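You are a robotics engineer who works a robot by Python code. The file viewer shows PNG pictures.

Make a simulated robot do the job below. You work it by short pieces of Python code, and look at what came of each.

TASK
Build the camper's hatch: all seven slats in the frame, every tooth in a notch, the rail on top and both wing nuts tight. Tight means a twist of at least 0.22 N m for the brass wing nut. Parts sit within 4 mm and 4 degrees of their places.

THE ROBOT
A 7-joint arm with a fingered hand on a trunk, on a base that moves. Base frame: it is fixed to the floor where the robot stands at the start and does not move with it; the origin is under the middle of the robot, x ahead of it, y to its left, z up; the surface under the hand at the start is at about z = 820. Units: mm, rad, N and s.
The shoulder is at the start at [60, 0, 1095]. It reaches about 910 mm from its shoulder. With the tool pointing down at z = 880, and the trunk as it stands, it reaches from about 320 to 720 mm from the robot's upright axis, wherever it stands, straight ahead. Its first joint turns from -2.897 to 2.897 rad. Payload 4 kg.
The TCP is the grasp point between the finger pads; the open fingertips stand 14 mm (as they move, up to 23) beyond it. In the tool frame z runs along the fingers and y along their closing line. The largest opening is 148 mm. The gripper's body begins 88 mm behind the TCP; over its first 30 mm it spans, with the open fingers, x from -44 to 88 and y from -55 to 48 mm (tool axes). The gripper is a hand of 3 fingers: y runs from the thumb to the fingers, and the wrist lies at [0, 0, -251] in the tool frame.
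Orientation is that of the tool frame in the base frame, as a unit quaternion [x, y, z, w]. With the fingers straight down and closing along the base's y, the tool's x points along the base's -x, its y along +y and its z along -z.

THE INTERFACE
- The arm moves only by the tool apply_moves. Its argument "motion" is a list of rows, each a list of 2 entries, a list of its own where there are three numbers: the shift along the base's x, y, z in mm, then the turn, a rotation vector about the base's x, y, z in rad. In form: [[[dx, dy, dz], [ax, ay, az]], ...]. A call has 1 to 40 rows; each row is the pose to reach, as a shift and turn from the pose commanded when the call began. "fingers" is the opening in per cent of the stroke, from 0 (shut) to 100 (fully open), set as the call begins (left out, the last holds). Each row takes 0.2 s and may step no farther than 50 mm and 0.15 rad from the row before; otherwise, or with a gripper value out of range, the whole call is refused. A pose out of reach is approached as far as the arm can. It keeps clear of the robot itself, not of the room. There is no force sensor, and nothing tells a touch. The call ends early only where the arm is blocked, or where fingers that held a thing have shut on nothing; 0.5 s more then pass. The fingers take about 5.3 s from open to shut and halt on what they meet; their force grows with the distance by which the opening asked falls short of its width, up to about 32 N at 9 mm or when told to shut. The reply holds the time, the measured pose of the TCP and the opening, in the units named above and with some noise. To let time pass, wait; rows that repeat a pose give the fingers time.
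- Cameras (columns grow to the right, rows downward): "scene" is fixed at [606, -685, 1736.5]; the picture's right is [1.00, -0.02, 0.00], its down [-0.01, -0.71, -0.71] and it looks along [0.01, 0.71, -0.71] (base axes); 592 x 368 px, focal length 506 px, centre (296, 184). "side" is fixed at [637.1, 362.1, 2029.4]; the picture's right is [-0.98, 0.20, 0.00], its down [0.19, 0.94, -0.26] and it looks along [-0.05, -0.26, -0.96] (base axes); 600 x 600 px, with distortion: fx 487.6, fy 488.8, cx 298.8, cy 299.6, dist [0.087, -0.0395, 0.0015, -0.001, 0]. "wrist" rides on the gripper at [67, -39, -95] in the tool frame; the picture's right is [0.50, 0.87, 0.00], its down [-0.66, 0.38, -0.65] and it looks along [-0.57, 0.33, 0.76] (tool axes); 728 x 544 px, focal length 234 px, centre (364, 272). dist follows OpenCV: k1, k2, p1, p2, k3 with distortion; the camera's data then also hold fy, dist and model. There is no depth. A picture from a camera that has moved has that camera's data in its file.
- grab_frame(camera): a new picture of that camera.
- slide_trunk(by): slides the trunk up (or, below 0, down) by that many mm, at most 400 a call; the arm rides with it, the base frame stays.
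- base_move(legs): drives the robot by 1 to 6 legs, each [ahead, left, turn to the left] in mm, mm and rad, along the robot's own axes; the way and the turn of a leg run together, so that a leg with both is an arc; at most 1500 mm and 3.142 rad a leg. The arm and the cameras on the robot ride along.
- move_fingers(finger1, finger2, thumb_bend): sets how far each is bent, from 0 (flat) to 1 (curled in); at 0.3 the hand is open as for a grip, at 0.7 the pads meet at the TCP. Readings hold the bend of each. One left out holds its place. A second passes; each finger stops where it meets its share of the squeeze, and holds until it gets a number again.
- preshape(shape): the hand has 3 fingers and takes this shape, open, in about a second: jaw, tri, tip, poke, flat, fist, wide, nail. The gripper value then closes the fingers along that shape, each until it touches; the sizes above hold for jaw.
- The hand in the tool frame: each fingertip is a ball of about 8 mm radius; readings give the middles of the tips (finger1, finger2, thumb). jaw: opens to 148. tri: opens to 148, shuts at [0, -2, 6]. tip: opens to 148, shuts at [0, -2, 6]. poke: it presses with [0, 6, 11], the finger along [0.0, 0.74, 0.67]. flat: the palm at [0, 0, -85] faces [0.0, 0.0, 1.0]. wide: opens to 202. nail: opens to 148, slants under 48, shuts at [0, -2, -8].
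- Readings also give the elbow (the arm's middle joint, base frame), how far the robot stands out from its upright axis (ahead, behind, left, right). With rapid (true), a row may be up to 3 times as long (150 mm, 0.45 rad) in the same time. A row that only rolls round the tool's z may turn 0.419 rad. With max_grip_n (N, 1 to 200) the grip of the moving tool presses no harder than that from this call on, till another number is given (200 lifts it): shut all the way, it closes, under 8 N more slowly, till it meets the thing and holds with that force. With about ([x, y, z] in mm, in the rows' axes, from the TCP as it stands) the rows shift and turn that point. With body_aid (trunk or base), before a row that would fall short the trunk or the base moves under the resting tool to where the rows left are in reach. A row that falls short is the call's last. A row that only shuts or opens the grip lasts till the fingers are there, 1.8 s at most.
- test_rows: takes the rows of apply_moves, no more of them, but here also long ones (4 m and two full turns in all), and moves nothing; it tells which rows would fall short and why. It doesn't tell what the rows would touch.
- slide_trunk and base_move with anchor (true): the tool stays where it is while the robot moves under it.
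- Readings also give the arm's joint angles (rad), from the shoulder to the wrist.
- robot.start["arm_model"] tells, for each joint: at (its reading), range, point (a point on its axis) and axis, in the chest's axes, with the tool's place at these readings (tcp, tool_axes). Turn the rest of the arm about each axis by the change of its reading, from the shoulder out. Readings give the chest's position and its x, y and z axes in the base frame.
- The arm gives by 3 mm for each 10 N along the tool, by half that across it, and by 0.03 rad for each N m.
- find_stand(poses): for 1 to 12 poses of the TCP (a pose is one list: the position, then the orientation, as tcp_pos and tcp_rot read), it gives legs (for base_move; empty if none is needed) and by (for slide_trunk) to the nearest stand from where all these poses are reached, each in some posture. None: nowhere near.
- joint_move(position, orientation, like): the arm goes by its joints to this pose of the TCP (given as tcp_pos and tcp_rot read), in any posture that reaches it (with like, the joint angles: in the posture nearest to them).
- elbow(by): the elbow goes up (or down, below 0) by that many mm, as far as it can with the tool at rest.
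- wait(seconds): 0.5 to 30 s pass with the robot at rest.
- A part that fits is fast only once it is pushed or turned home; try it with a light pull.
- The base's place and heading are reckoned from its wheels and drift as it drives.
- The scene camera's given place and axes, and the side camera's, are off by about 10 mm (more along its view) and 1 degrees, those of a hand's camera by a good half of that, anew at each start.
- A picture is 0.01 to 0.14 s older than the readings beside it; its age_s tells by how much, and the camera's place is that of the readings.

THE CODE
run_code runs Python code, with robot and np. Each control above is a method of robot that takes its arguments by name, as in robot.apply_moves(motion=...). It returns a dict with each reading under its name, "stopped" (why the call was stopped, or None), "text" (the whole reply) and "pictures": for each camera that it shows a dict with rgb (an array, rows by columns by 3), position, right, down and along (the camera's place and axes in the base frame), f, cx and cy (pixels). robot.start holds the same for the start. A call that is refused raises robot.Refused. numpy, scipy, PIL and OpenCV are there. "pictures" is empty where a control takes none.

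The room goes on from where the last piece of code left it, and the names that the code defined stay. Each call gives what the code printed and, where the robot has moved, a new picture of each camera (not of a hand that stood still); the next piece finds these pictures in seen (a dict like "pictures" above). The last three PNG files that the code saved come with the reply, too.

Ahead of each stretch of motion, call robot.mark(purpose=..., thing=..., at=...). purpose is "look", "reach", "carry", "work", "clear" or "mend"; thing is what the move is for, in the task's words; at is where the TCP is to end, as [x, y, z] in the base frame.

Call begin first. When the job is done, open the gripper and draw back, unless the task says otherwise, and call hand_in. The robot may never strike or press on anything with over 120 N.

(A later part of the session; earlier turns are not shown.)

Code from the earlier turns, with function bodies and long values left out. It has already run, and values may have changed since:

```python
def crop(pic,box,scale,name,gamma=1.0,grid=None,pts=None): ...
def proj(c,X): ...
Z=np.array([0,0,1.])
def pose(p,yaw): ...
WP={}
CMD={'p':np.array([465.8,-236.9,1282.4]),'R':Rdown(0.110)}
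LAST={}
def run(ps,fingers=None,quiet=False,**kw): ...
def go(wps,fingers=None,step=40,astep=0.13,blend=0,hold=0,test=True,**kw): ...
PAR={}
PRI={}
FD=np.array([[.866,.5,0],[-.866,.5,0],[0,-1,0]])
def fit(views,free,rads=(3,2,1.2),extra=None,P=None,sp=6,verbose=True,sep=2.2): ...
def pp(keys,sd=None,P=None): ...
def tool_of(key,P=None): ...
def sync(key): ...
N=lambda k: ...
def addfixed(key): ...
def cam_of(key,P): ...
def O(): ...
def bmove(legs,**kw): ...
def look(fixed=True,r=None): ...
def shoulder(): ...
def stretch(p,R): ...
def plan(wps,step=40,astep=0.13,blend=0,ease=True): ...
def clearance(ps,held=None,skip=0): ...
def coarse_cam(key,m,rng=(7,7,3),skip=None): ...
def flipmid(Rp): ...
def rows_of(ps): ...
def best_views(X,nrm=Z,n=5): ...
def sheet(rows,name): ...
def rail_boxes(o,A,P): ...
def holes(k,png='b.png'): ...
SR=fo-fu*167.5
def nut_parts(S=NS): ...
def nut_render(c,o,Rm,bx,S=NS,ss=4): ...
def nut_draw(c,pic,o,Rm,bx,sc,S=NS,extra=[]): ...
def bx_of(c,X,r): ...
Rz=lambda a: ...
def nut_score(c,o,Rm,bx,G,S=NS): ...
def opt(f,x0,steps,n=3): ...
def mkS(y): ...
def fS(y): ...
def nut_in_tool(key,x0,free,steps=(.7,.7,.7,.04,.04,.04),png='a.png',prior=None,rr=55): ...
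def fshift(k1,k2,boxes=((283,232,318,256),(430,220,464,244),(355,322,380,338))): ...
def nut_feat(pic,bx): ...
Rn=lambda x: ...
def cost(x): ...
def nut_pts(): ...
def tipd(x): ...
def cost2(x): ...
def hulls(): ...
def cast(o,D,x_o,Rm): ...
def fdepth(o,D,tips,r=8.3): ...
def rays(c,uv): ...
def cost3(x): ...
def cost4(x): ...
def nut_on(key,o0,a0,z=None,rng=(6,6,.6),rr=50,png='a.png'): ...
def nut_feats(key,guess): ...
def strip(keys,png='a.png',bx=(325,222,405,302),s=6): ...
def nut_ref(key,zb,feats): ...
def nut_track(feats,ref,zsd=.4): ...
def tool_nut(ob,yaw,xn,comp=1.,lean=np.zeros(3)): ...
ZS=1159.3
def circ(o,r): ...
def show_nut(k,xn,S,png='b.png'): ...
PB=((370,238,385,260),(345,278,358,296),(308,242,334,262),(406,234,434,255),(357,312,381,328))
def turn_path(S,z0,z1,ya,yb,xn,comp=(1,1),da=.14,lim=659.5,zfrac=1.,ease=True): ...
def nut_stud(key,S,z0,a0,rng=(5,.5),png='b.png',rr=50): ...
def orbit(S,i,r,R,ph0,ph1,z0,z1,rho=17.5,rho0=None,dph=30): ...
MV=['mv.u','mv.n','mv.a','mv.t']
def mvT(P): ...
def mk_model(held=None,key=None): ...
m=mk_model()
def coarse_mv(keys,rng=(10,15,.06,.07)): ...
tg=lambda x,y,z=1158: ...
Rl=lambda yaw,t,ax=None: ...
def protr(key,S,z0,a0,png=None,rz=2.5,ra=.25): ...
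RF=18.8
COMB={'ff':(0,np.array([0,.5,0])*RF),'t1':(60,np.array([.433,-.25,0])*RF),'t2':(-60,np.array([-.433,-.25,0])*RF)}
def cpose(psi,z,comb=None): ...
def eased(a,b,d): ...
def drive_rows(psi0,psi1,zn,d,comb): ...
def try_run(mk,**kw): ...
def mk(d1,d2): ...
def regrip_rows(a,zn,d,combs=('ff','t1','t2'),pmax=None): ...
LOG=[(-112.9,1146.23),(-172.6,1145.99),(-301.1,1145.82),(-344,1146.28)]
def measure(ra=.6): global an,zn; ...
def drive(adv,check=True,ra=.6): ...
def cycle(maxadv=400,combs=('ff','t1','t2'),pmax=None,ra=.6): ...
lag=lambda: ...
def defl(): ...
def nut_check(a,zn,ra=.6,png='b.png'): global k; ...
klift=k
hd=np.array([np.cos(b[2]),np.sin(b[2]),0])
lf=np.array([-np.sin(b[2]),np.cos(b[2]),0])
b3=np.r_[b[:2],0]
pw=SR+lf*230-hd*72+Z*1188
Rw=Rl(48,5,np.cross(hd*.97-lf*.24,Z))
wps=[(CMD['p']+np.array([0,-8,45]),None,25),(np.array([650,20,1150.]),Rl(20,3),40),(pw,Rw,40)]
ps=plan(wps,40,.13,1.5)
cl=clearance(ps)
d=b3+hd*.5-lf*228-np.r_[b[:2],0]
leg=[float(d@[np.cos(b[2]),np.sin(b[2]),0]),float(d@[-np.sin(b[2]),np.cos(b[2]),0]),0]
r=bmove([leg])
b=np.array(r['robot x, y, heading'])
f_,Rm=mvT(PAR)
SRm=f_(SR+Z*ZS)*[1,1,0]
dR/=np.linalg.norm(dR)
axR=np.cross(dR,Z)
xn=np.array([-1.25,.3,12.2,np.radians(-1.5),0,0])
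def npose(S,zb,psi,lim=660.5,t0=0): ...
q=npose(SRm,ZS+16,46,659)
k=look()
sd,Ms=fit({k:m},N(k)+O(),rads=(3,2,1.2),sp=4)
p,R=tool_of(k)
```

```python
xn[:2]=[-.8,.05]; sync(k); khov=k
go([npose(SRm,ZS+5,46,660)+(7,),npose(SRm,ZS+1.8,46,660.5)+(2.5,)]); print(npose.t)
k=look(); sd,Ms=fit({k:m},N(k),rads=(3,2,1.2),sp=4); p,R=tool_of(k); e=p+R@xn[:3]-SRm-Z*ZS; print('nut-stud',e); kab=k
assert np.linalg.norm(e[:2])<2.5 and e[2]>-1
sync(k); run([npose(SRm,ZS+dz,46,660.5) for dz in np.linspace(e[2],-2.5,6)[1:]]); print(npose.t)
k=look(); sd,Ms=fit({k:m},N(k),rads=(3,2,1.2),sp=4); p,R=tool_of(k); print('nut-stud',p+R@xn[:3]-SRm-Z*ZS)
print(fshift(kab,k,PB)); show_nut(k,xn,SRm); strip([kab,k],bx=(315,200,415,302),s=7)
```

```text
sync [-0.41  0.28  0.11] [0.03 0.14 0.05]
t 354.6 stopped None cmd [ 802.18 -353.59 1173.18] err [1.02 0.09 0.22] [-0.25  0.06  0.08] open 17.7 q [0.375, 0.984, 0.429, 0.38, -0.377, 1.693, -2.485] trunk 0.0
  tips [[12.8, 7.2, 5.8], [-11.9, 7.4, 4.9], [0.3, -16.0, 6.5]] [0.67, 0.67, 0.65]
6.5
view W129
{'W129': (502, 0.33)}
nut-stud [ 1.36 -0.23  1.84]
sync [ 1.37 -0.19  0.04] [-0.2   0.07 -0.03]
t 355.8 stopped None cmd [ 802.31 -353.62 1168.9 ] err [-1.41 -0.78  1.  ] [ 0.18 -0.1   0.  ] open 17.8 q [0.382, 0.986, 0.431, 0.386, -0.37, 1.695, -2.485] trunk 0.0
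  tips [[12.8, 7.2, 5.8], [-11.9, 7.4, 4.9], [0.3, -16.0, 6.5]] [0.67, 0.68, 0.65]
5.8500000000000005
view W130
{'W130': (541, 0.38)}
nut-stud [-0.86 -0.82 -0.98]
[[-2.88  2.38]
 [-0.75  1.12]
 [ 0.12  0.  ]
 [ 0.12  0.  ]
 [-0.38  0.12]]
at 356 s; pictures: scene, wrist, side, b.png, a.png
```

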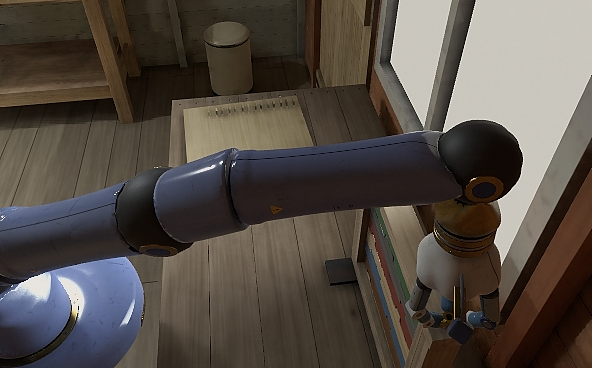

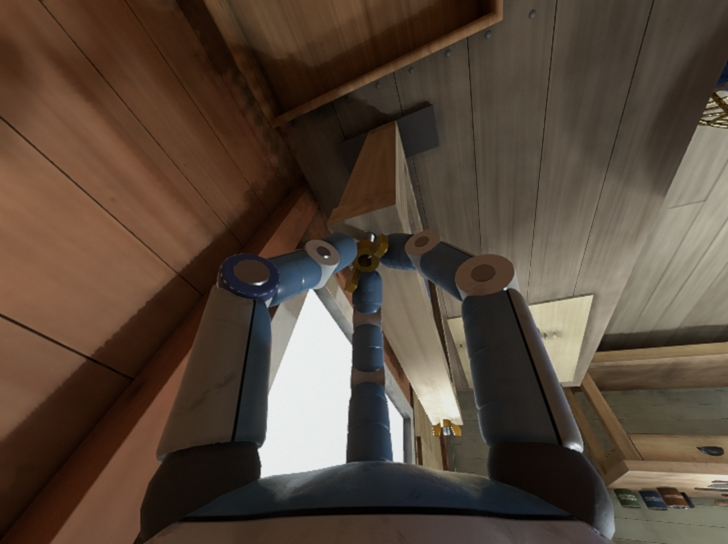

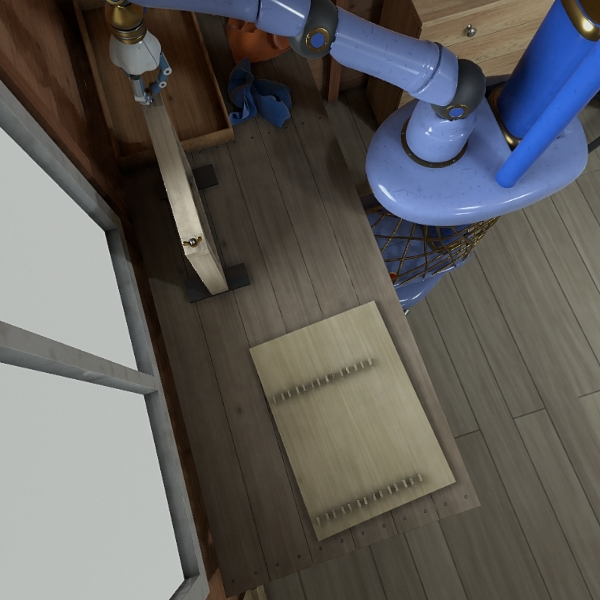

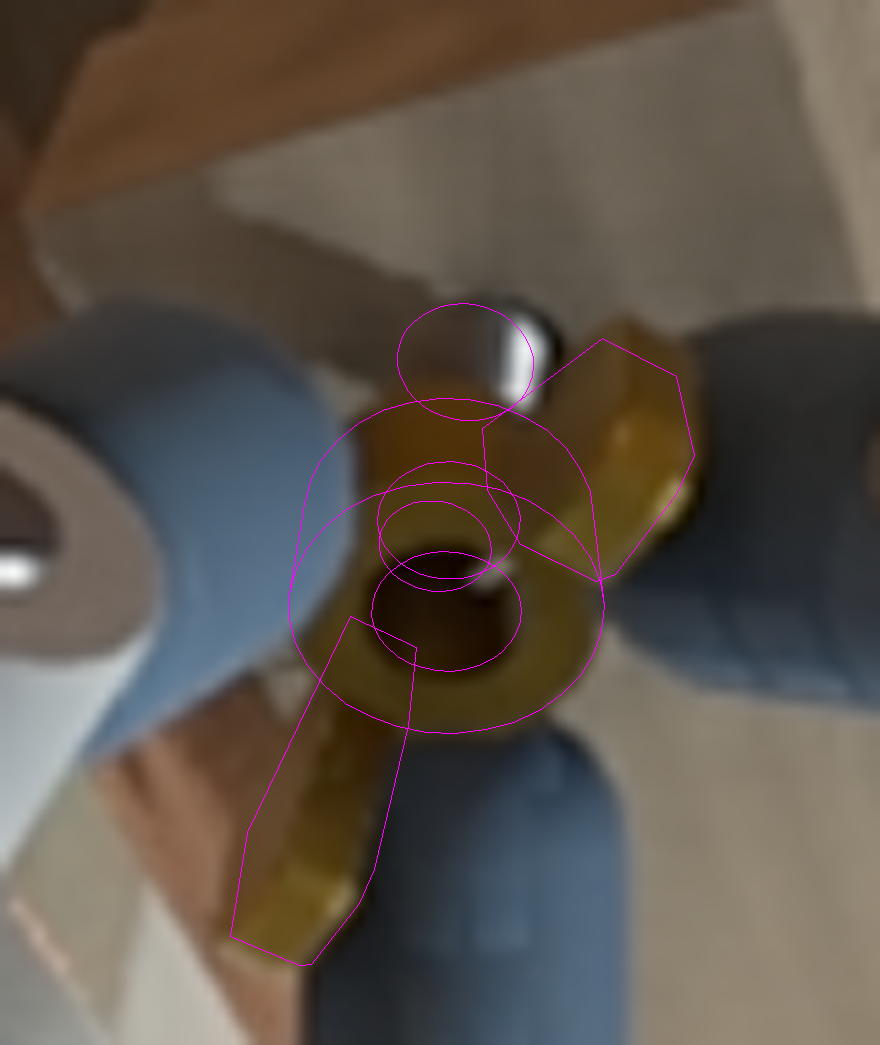

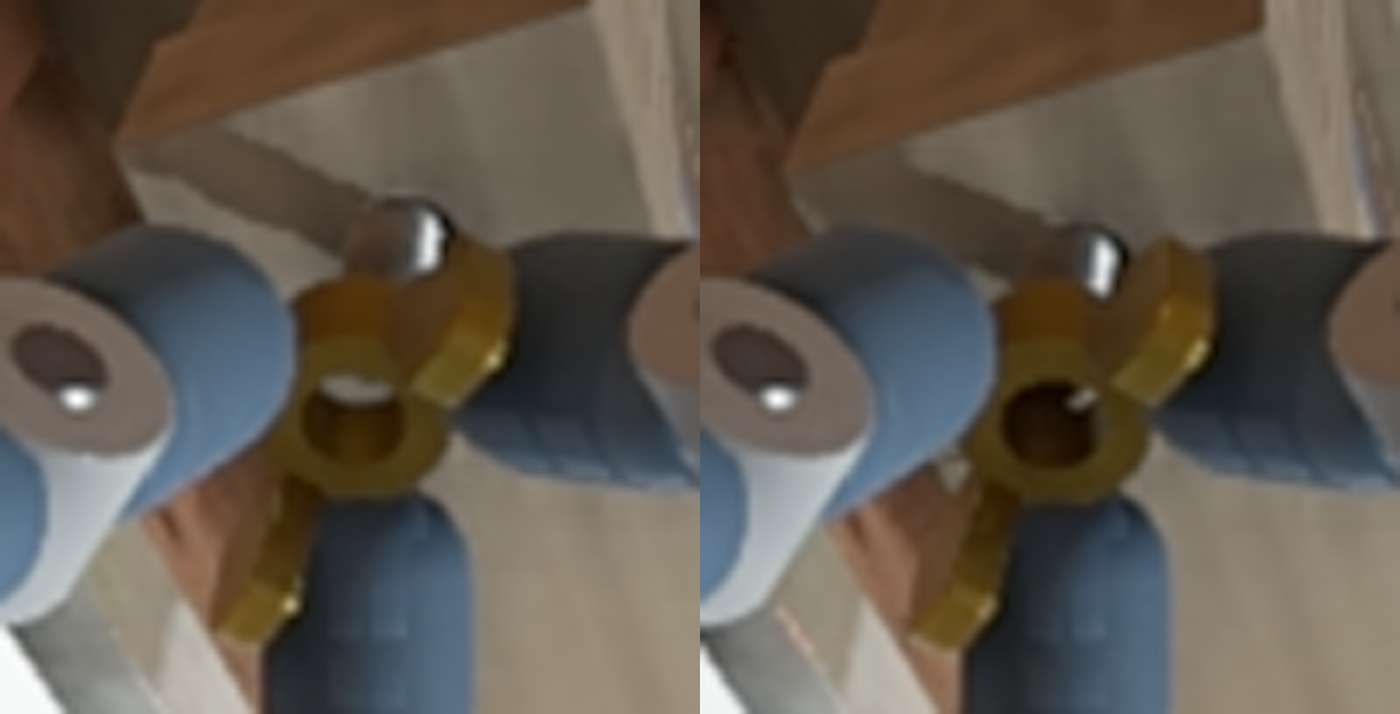

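```python
k1=k; p0=CMD['p']; d=np.array([1.0,.7,0]); t=npose.t
run([(p0+d*.6+Z*.8,Rl(44,t,axR)),(p0+d+Z*.6,Rl(40,t,axR)),(p0+d,Rl(36,t,axR)),(p0+d-Z*.6,Rl(34,t,axR))])
k=look(); sd,Ms=fit({k:m},N(k),rads=(3,2,1.2),sp=4); p,R=tool_of(k); print('nut-stud',p+R@xn[:3]-SRm-Z*ZS,'tool-cmd',p-CMD['p'])
show_nut(k,xn,SRm); strip([k1,k],bx=(315,200,415,302),s=7)
```

```text
t 357.1 stopped None cmd [ 803.31 -352.92 1168.3 ] err [-0.51 -1.38 -0.7 ] [ 0.17  0.08 -0.24] open 17.7 q [0.365, 1.011, 0.407, 0.337, -0.358, 1.717, -2.281] trunk 0.0
  tips [[12.8, 7.2, 5.8], [-11.9, 7.4, 4.9], [0.3, -16.0, 6.5]] [0.67, 0.67, 0.65]
view W131
{'W131': (519, 0.31)}
nut-stud [ 0.3   0.19 -2.92] tool-cmd [-0.81 -0.42  0.16]
at 357 s; pictures: scene, wrist, side, b.png, a.png
```

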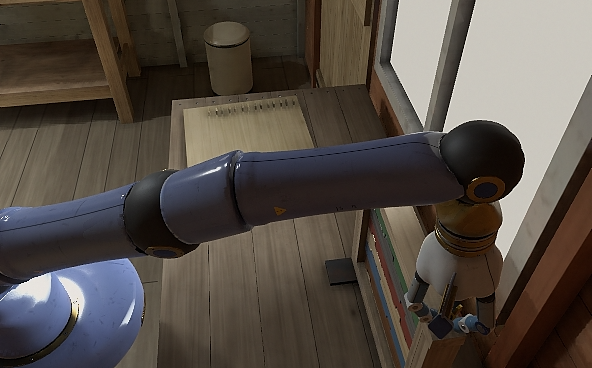

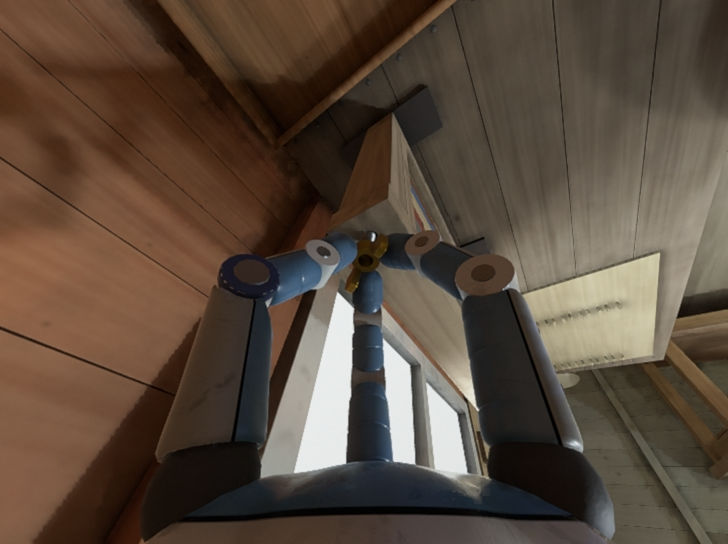

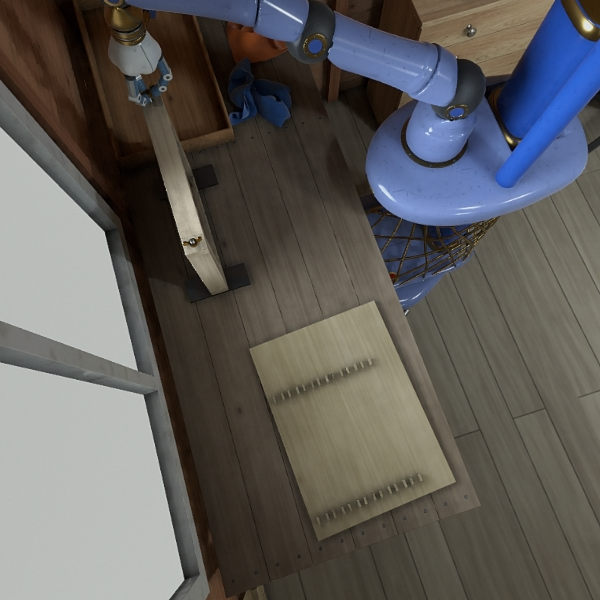

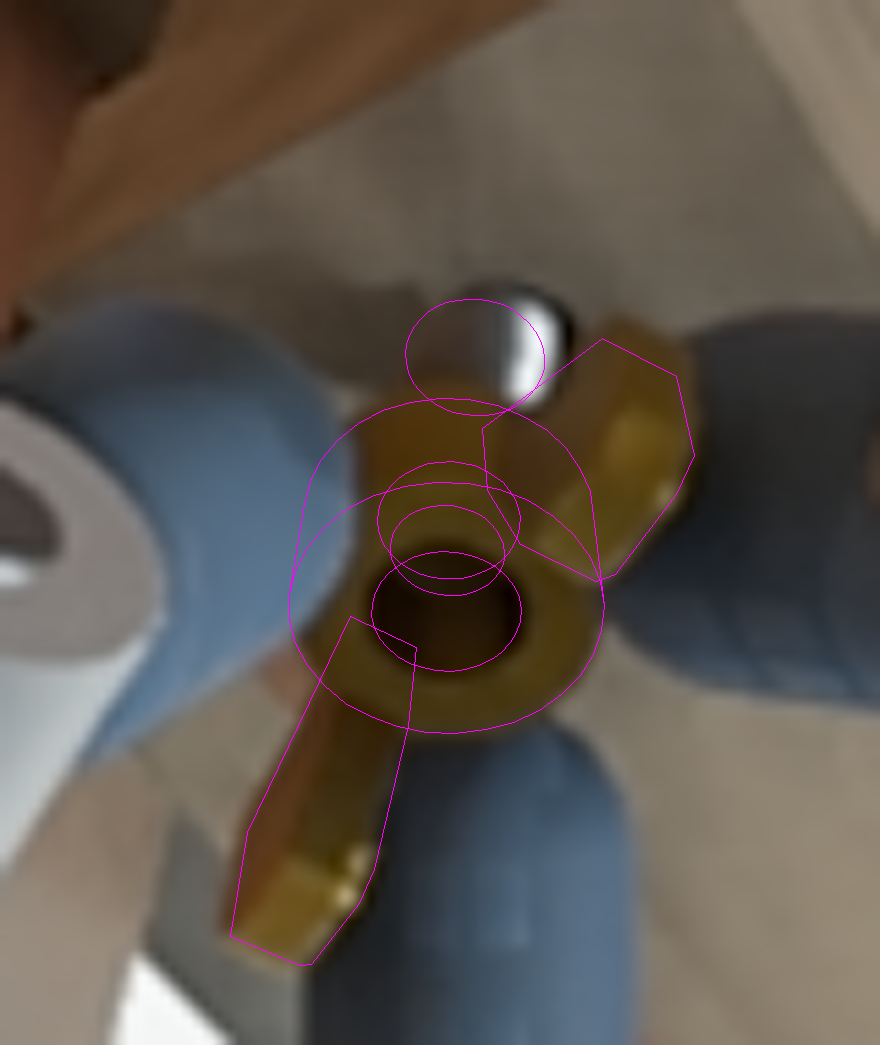

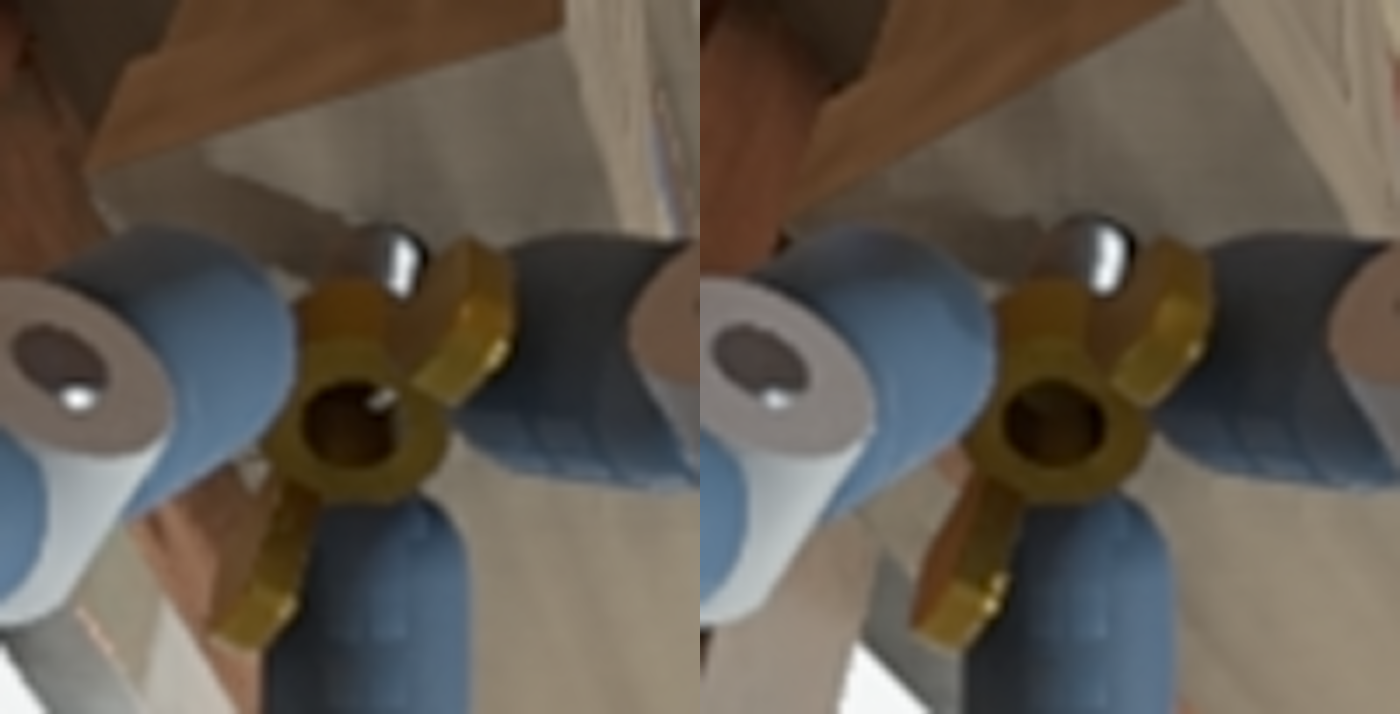

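```python
robot.mark(purpose="work",thing="wing nut",at=[float(x) for x in SRm+Z*1158])
def ndown(z0,z1,pa,pb,lim=659.5):
    global k,k1
    k1=k; ps=[npose(SRm,z0+(z1-z0)*s,y,lim) for y,s in zip(*eased(pa,pb,8.2))]; print('lean',npose.t)
    assert 'every row' in robot.test_rows(motion=rows_of(ps))['text']
    run(ps); k=look(); addfixed(k); sd,Ms=fit({k:m,'D'+k:m,'S'+k:m},N(k)+MV,rads=(3,2,1.2),sp=4); pp(MV); p,R=tool_of(k); print('nut-stud',p+R@xn[:3]-SRm-Z*ZS,'tool-cmd',p-CMD['p'])
    show_nut(k,xn,SRm); strip([k1,k],bx=(315,200,415,302),s=7)
sync(k); ndown(ZS-2.9,ZS-8,34,-12)
```

```text
sync [-0.81 -0.42  0.16] [ 0.22  0.03 -0.25]
lean 5.65
t 358.9 stopped None cmd [ 802.08 -352.9  1163.36] err [ 0.32  1.6  -0.76] [-0.38 -0.18 -0.09] open 16.5 q [0.361, 0.962, 0.316, 0.442, -0.276, 1.653, -1.48] trunk 0.0
  tips [[12.0, 7.1, 5.7], [-12.2, 7.6, 4.9], [0.0, -14.5, 5.5]] [0.67, 0.67, 0.65]
view W132
{'W132': (604, 0.41), 'DW132': (721, 0.22), 'SW132': (359, 0.26)}
mv.u=-0.72  mv.n=0.65  mv.a=-0.19  mv.t=-0.08
nut-stud [-0.52  0.44 -8.25] tool-cmd [-0.55  0.52 -0.26]
at 359 s; pictures: scene, wrist, side, b.png, a.png
```

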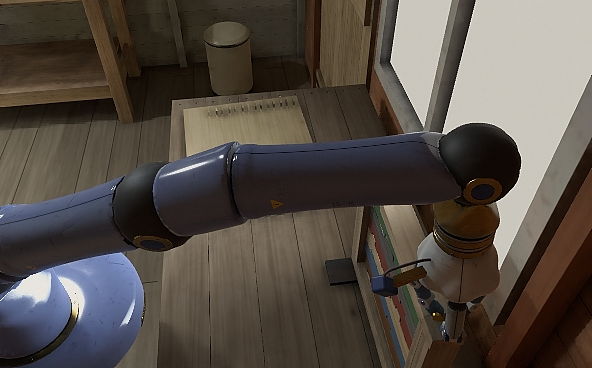

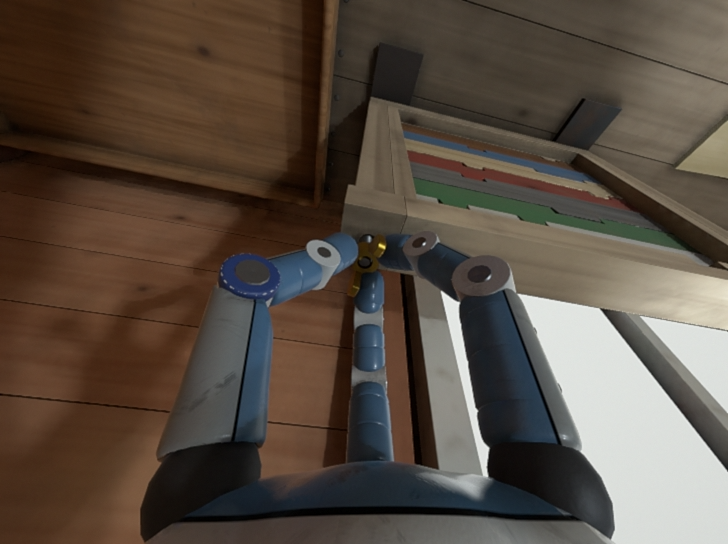

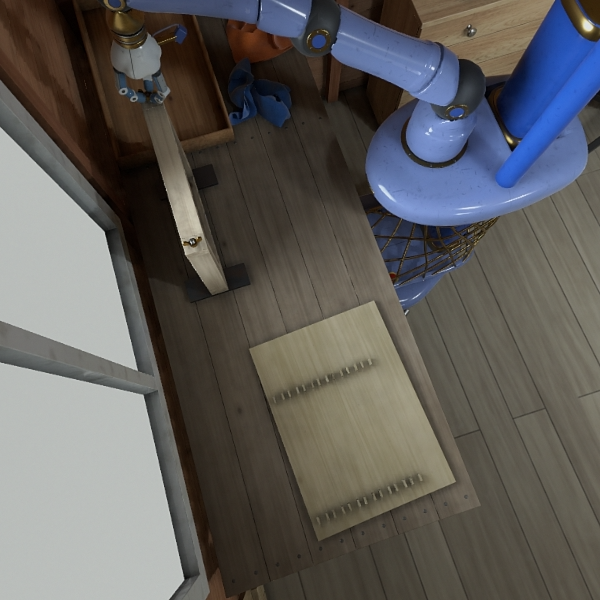

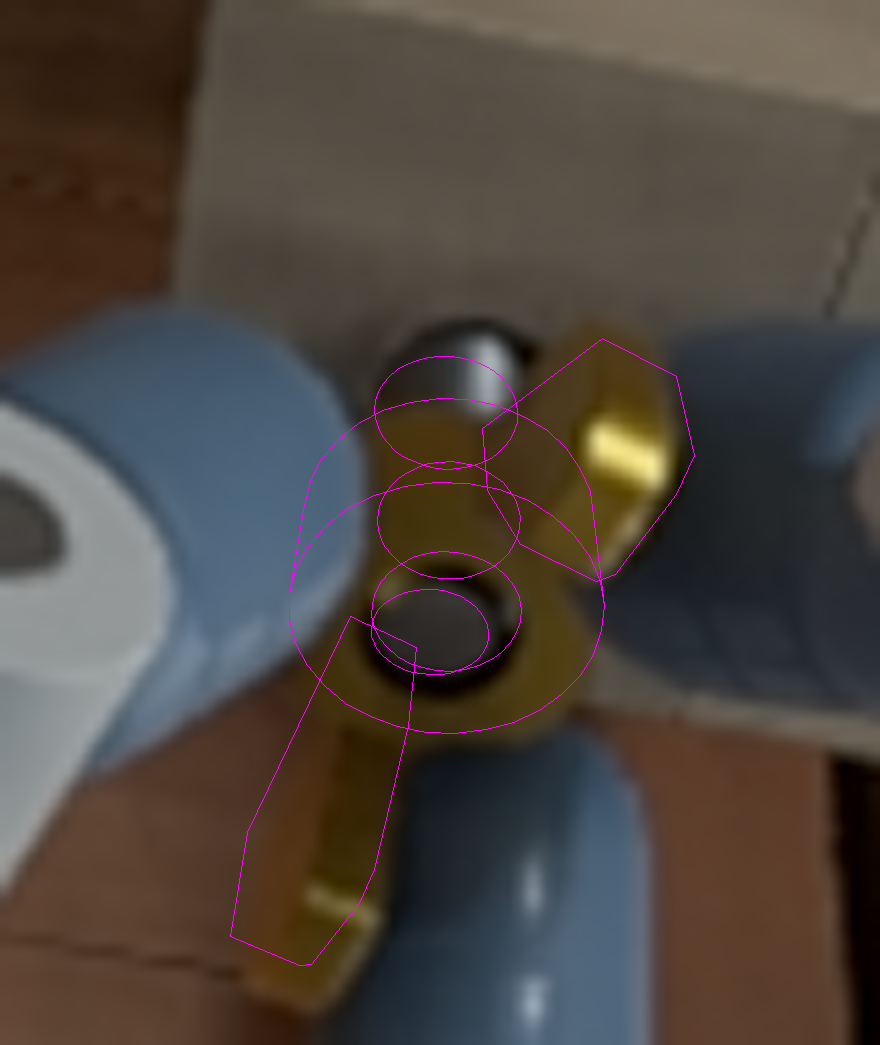

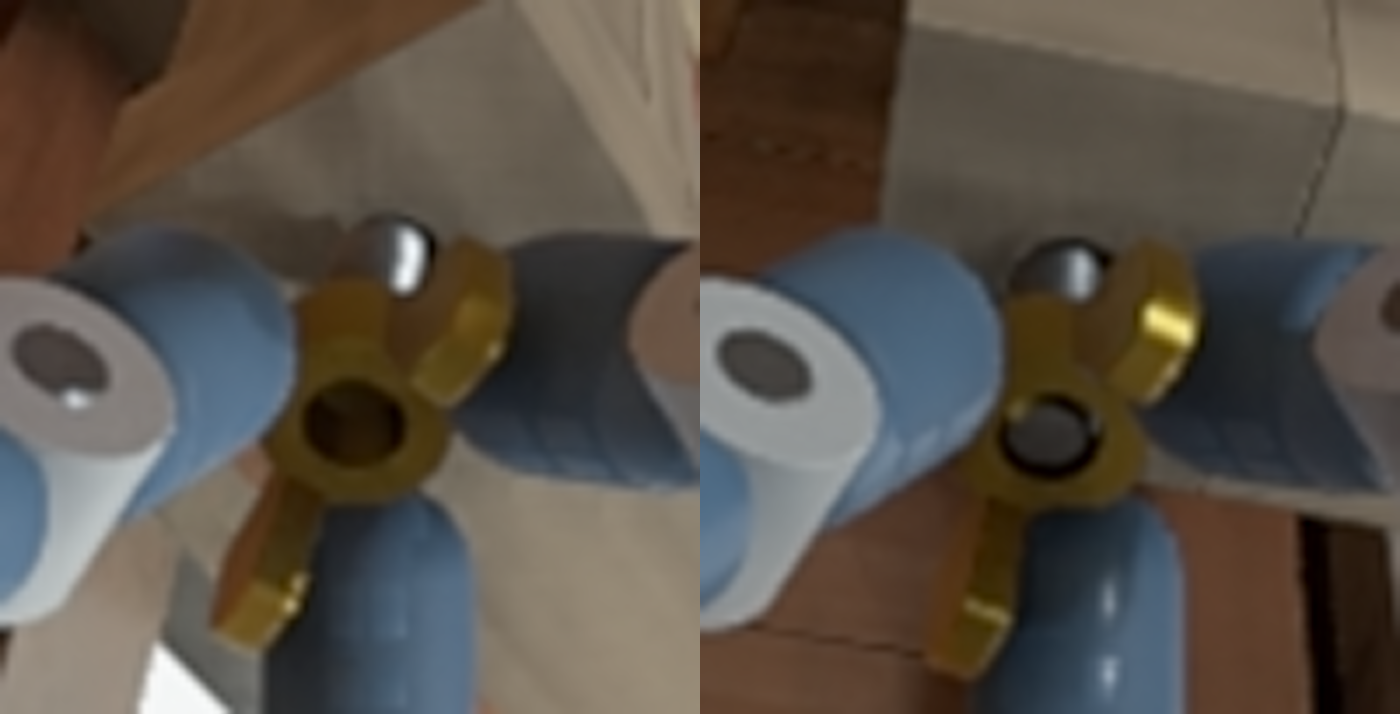

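```python
print(CMD)
print(LAST['r']['text'])
print(xn, SRm, axR, COMB, RF, FD)
print(LOG)
show_nut(k,xn,SRm)
```

```text
{'p': array([ 802.08, -352.9 , 1163.36]), 'R': Rotation.from_matrix(array([[-0.97,  0.21,  0.1 ],
                            [ 0.21,  0.98, -0.02],
                            [-0.1 ,  0.  , -1.  ]]))}
time: 358.9
tcp_pos: [802.4, -351.3, 1162.6]
tcp_rot: [0.105, 0.993, -0.007, 0.051]
opening: 16.5
shape: jaw
bend: [0.67, 0.67, 0.65]
fingertips: [[12.0, 7.1, 5.7], [-12.2, 7.6, 4.9], [0.0, -14.5, 5.5]]
joint angles: [0.361, 0.962, 0.316, 0.442, -0.276, 1.653, -1.48]
elbow: [468.7, -300.0, 1317.1]
joints allow a turn about the tool's z of: [4.538, -1.571]
trunk travel left (down, up): [-590.0, 0.0]
robot x, y, heading: [123.4, -242.2, 0.108]
stands out: [722.0, 333.0, 336.0, 310.0]
chest position: [120.4, -242.4, 1155.3]
chest axes: [[0.9941, 0.1085, -0.0003], [-0.1085, 0.9941, -0.0001], [0.0003, 0.0001, 1.0]]
[-0.8   0.05 12.2  -0.03  0.    0.  ] [ 804.05 -353.23    0.  ] [-0.18 -0.98  0.  ] {'ff': (0, array([0. , 9.4, 0. ])), 't1': (60, array([ 8.14, -4.7 ,  0.  ])), 't2': (-60, array([-8.14, -4.7 ,  0.  ]))} 18.8 [[ 0.87  0.5   0.  ]
 [-0.87  0.5   0.  ]
 [ 0.   -1.    0.  ]]
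[(-112.9, 1146.23), (-172.6, 1145.99), (-301.1, 1145.82), (-344, 1146.28), (np.float64(-569.1), np.float64(1145.02)), (np.float64(-814.1), np.float64(1144.34)), (np.float64(-1053.0), np.float64(1143.38)), (np.float64(-1294.7), np.float64(1142.46)), (np.float64(-1398.5), np.float64(1143.1)), (np.float64(-1446.9), np.float64(1142.51)), (-1491, 1141.9), (np.float64(-1531.9), np.float64(1140.8)), (np.float64(-1556.7), np.float64(1143.36)), (np.float64(-1585.7), np.float64(1143.66)), (np.float64(-1610.7), np.float64(1141.99))]
at 359 s; pictures: b.png
```

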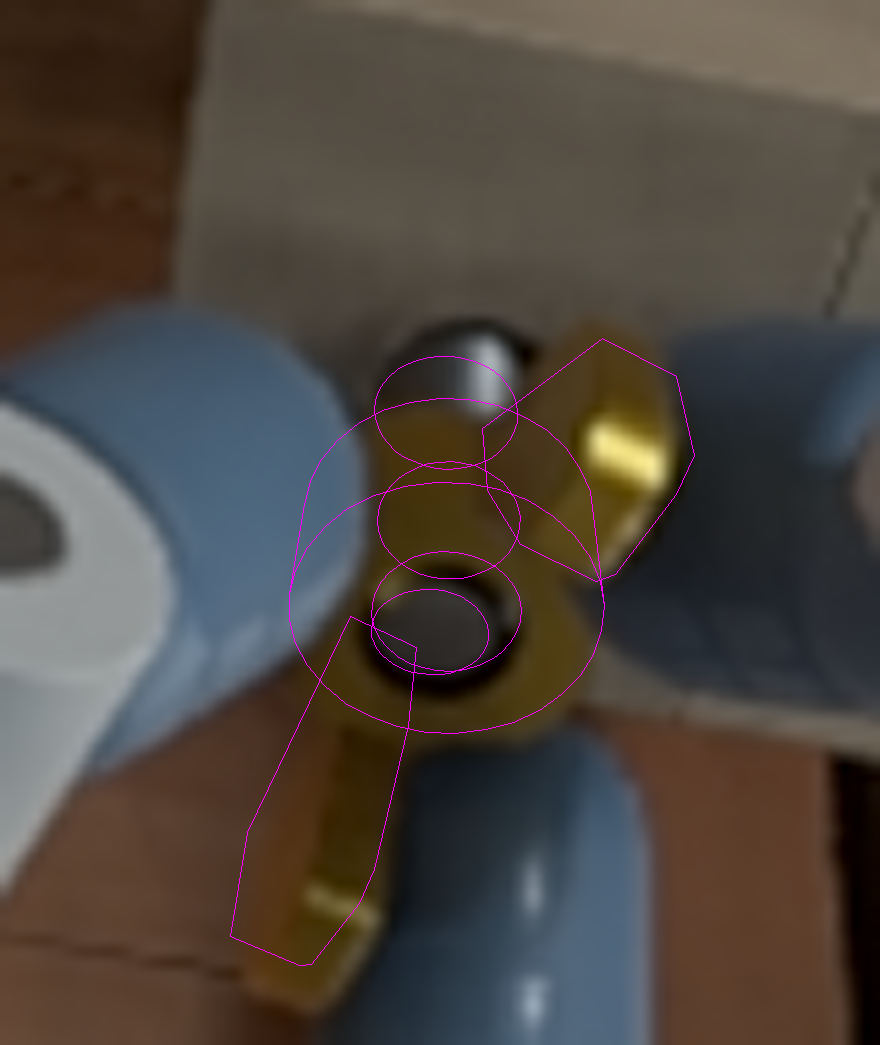

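```python
sync(k)
robot.mark(purpose='work',thing='wing nut',at=[float(v) for v in npose(SRm,ZS-13.6,-75)[0]])
ndown(ZS-8.2,ZS-13.6,-12,-75)
```

```text
sync [-0.55  0.52 -0.26] [-0.36 -0.13 -0.12]
lean 5.2
t 361.1 stopped None cmd [ 802.71 -352.27 1157.81] err [-0.11  0.77  1.19] [ 0.14 -0.06  0.14] open 17.0 q [0.328, 1.012, 0.199, 0.346, -0.173, 1.7, -0.415] trunk 0.0
  tips [[11.6, 7.3, 4.8], [-13.7, 7.9, 4.9], [0.0, -14.5, 5.5]] [0.68, 0.67, 0.65]
view W133
{'W133': (272, 0.42), 'DW133': (717, 0.21), 'SW133': (362, 0.27)}
mv.u=-0.85  mv.n=0.55  mv.a=-0.22  mv.t=-0.04
nut-stud [  0.22   0.61 -12.93] tool-cmd [0.23 0.58 0.67]
at 361 s; pictures: scene, wrist, side, b.png, a.png
```

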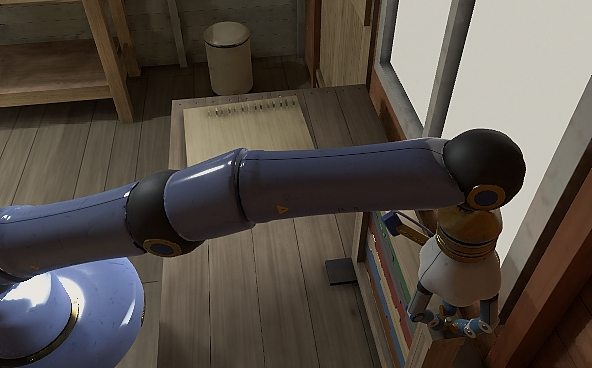

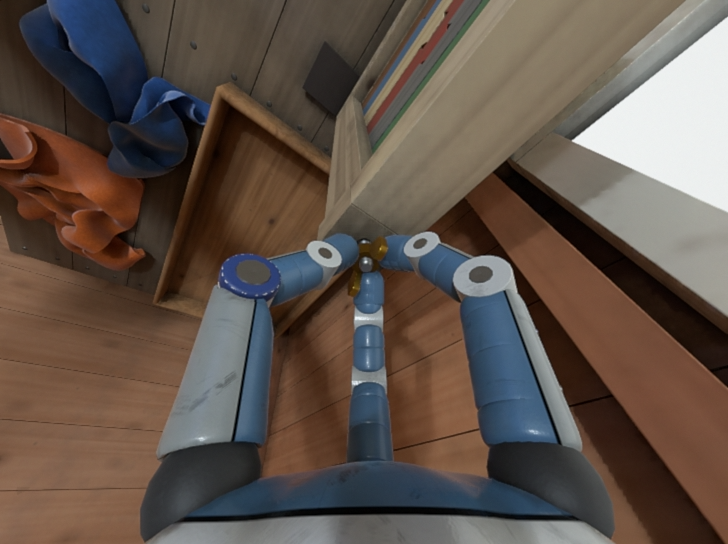

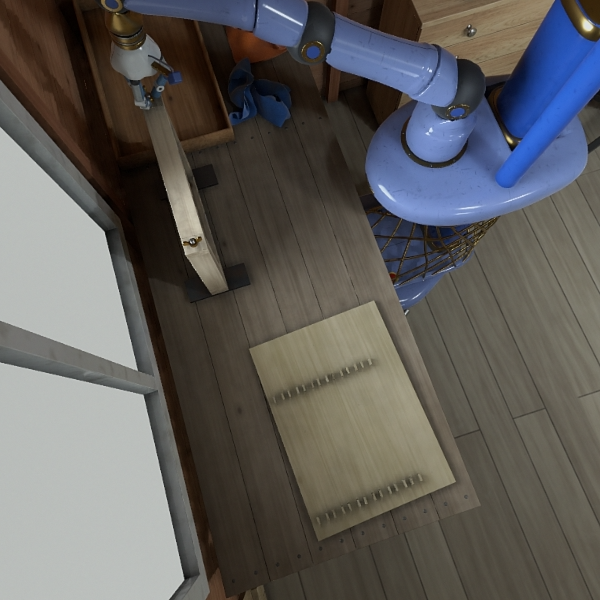

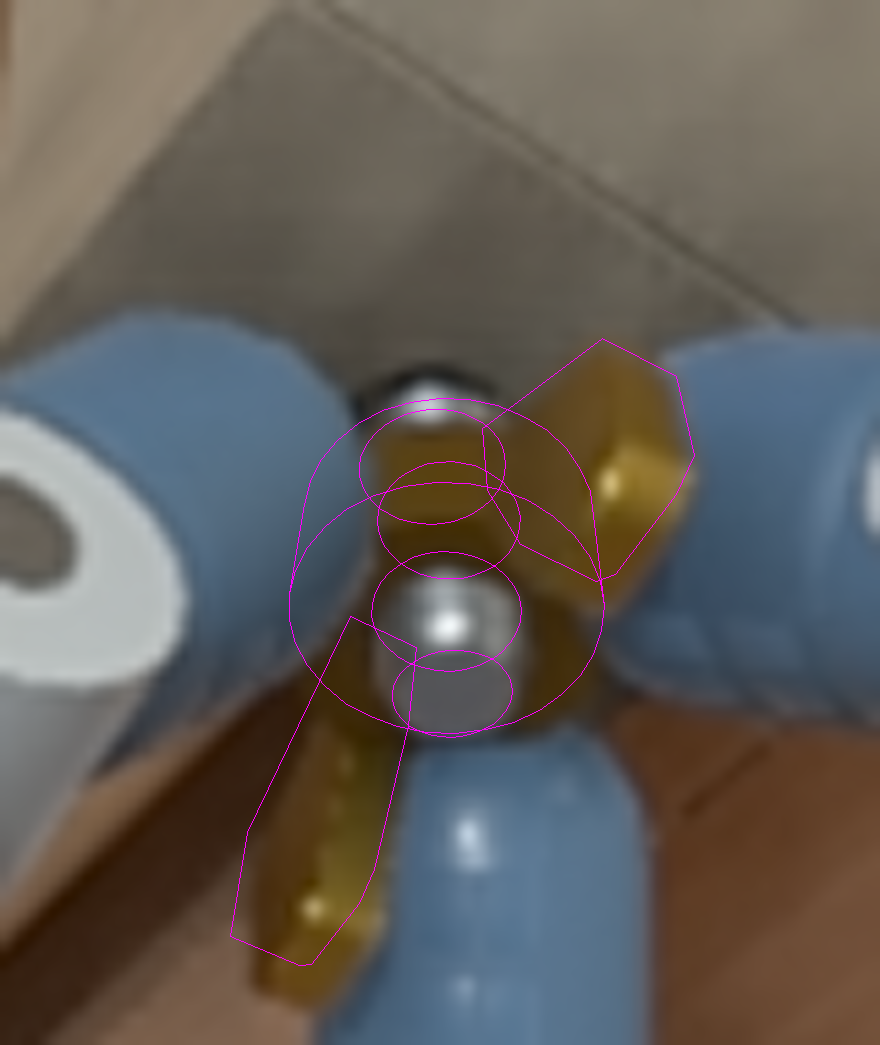

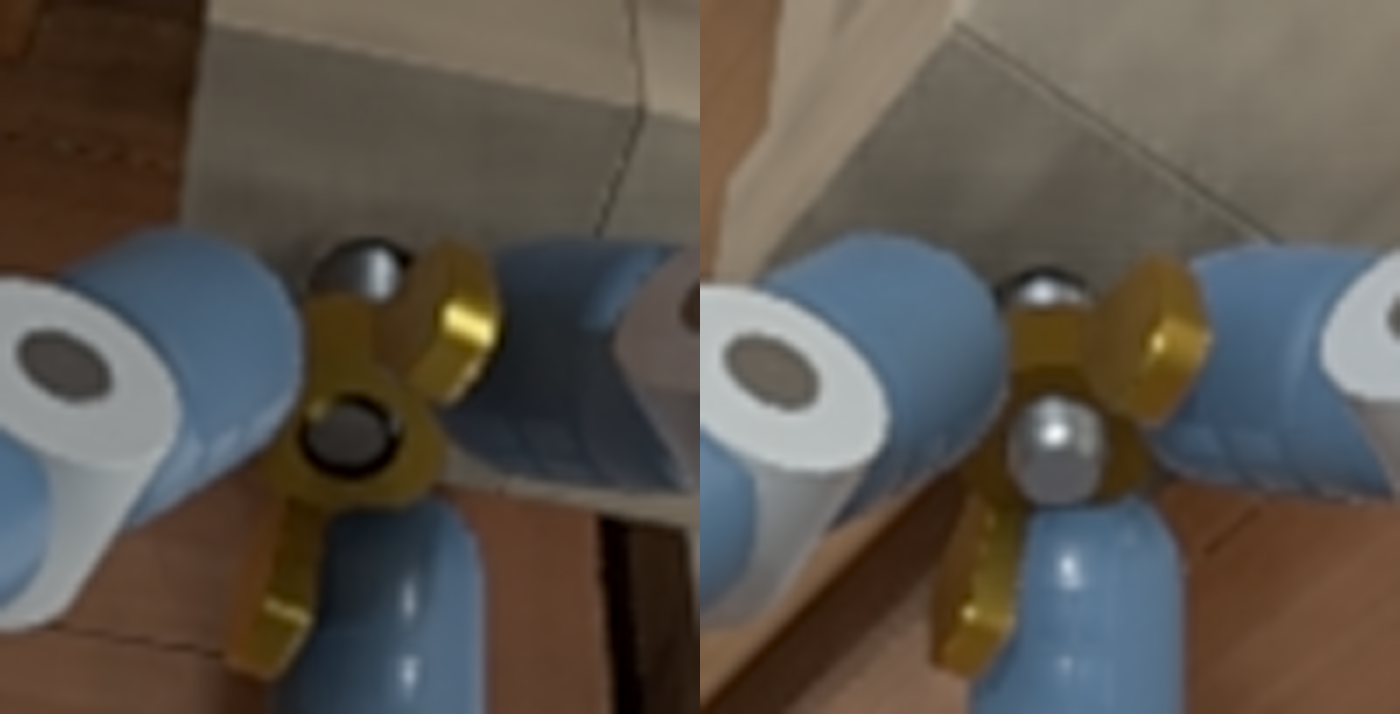

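```python
z,a,im=protr(k,SRm,1147,np.radians(-68),png='a.png')
z2,a2=nut_stud(k,SRm,1147,np.radians(-68),rng=(4,.4))
```

```text
W133 stud off [0.02 0.29 3.06] nut bottom 1147.81 yaw -72.0 side 0.74 score 1.92
W133 nut bottom z 1147.46 yaw -72.6 off [-0.42  0.09] score 1.402
at 361 s; pictures: a.png, b.png
```

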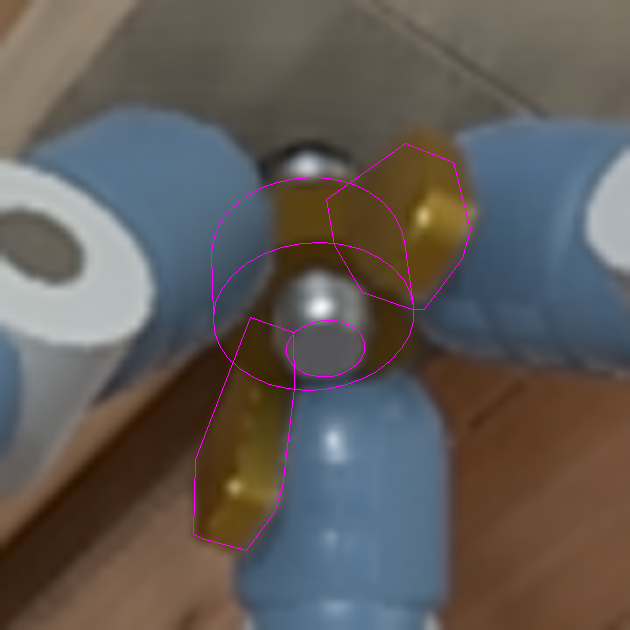

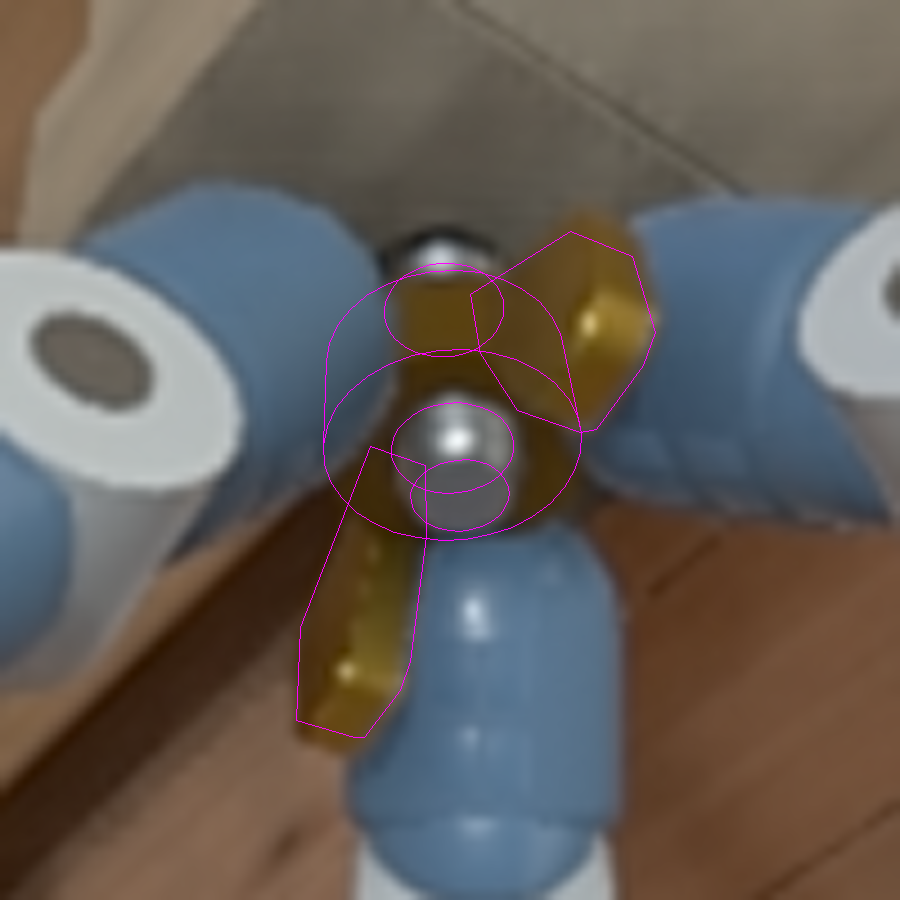

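```python
ndown(ZS-13.6,ZS-15.2,-75,-160)
z,a,im=protr(k,SRm,1146.5,np.radians(-155),png='b.png')
```

```text
lean 5.25
t 363.7 stopped None cmd [ 803.69 -352.71 1156.31] err [ 0.11 -1.19  0.89] [-0.13 -0.03  0.41] open 16.1 q [0.3, 0.998, 0.04, 0.372, -0.037, 1.681, 1.038] trunk 0.0
  tips [[11.6, 7.4, 4.9], [-11.2, 9.0, 5.0], [0.1, -14.6, 5.4]] [0.67, 0.67, 0.66]
view W134
{'W134': (206, 0.48), 'DW134': (722, 0.21), 'SW134': (381, 0.27)}
mv.u=-1.01  mv.n=0.57  mv.a=-0.24  mv.t=-0.08
nut-stud [  0.82  -0.36 -14.07] tool-cmd [ 0.85 -0.35  1.13]
W134 stud off [ 0.02 -0.89  3.3 ] nut bottom 1146.24 yaw -154.0 side -0.24 score 2.04
at 364 s; pictures: scene, wrist, side, a.png, b.png
```

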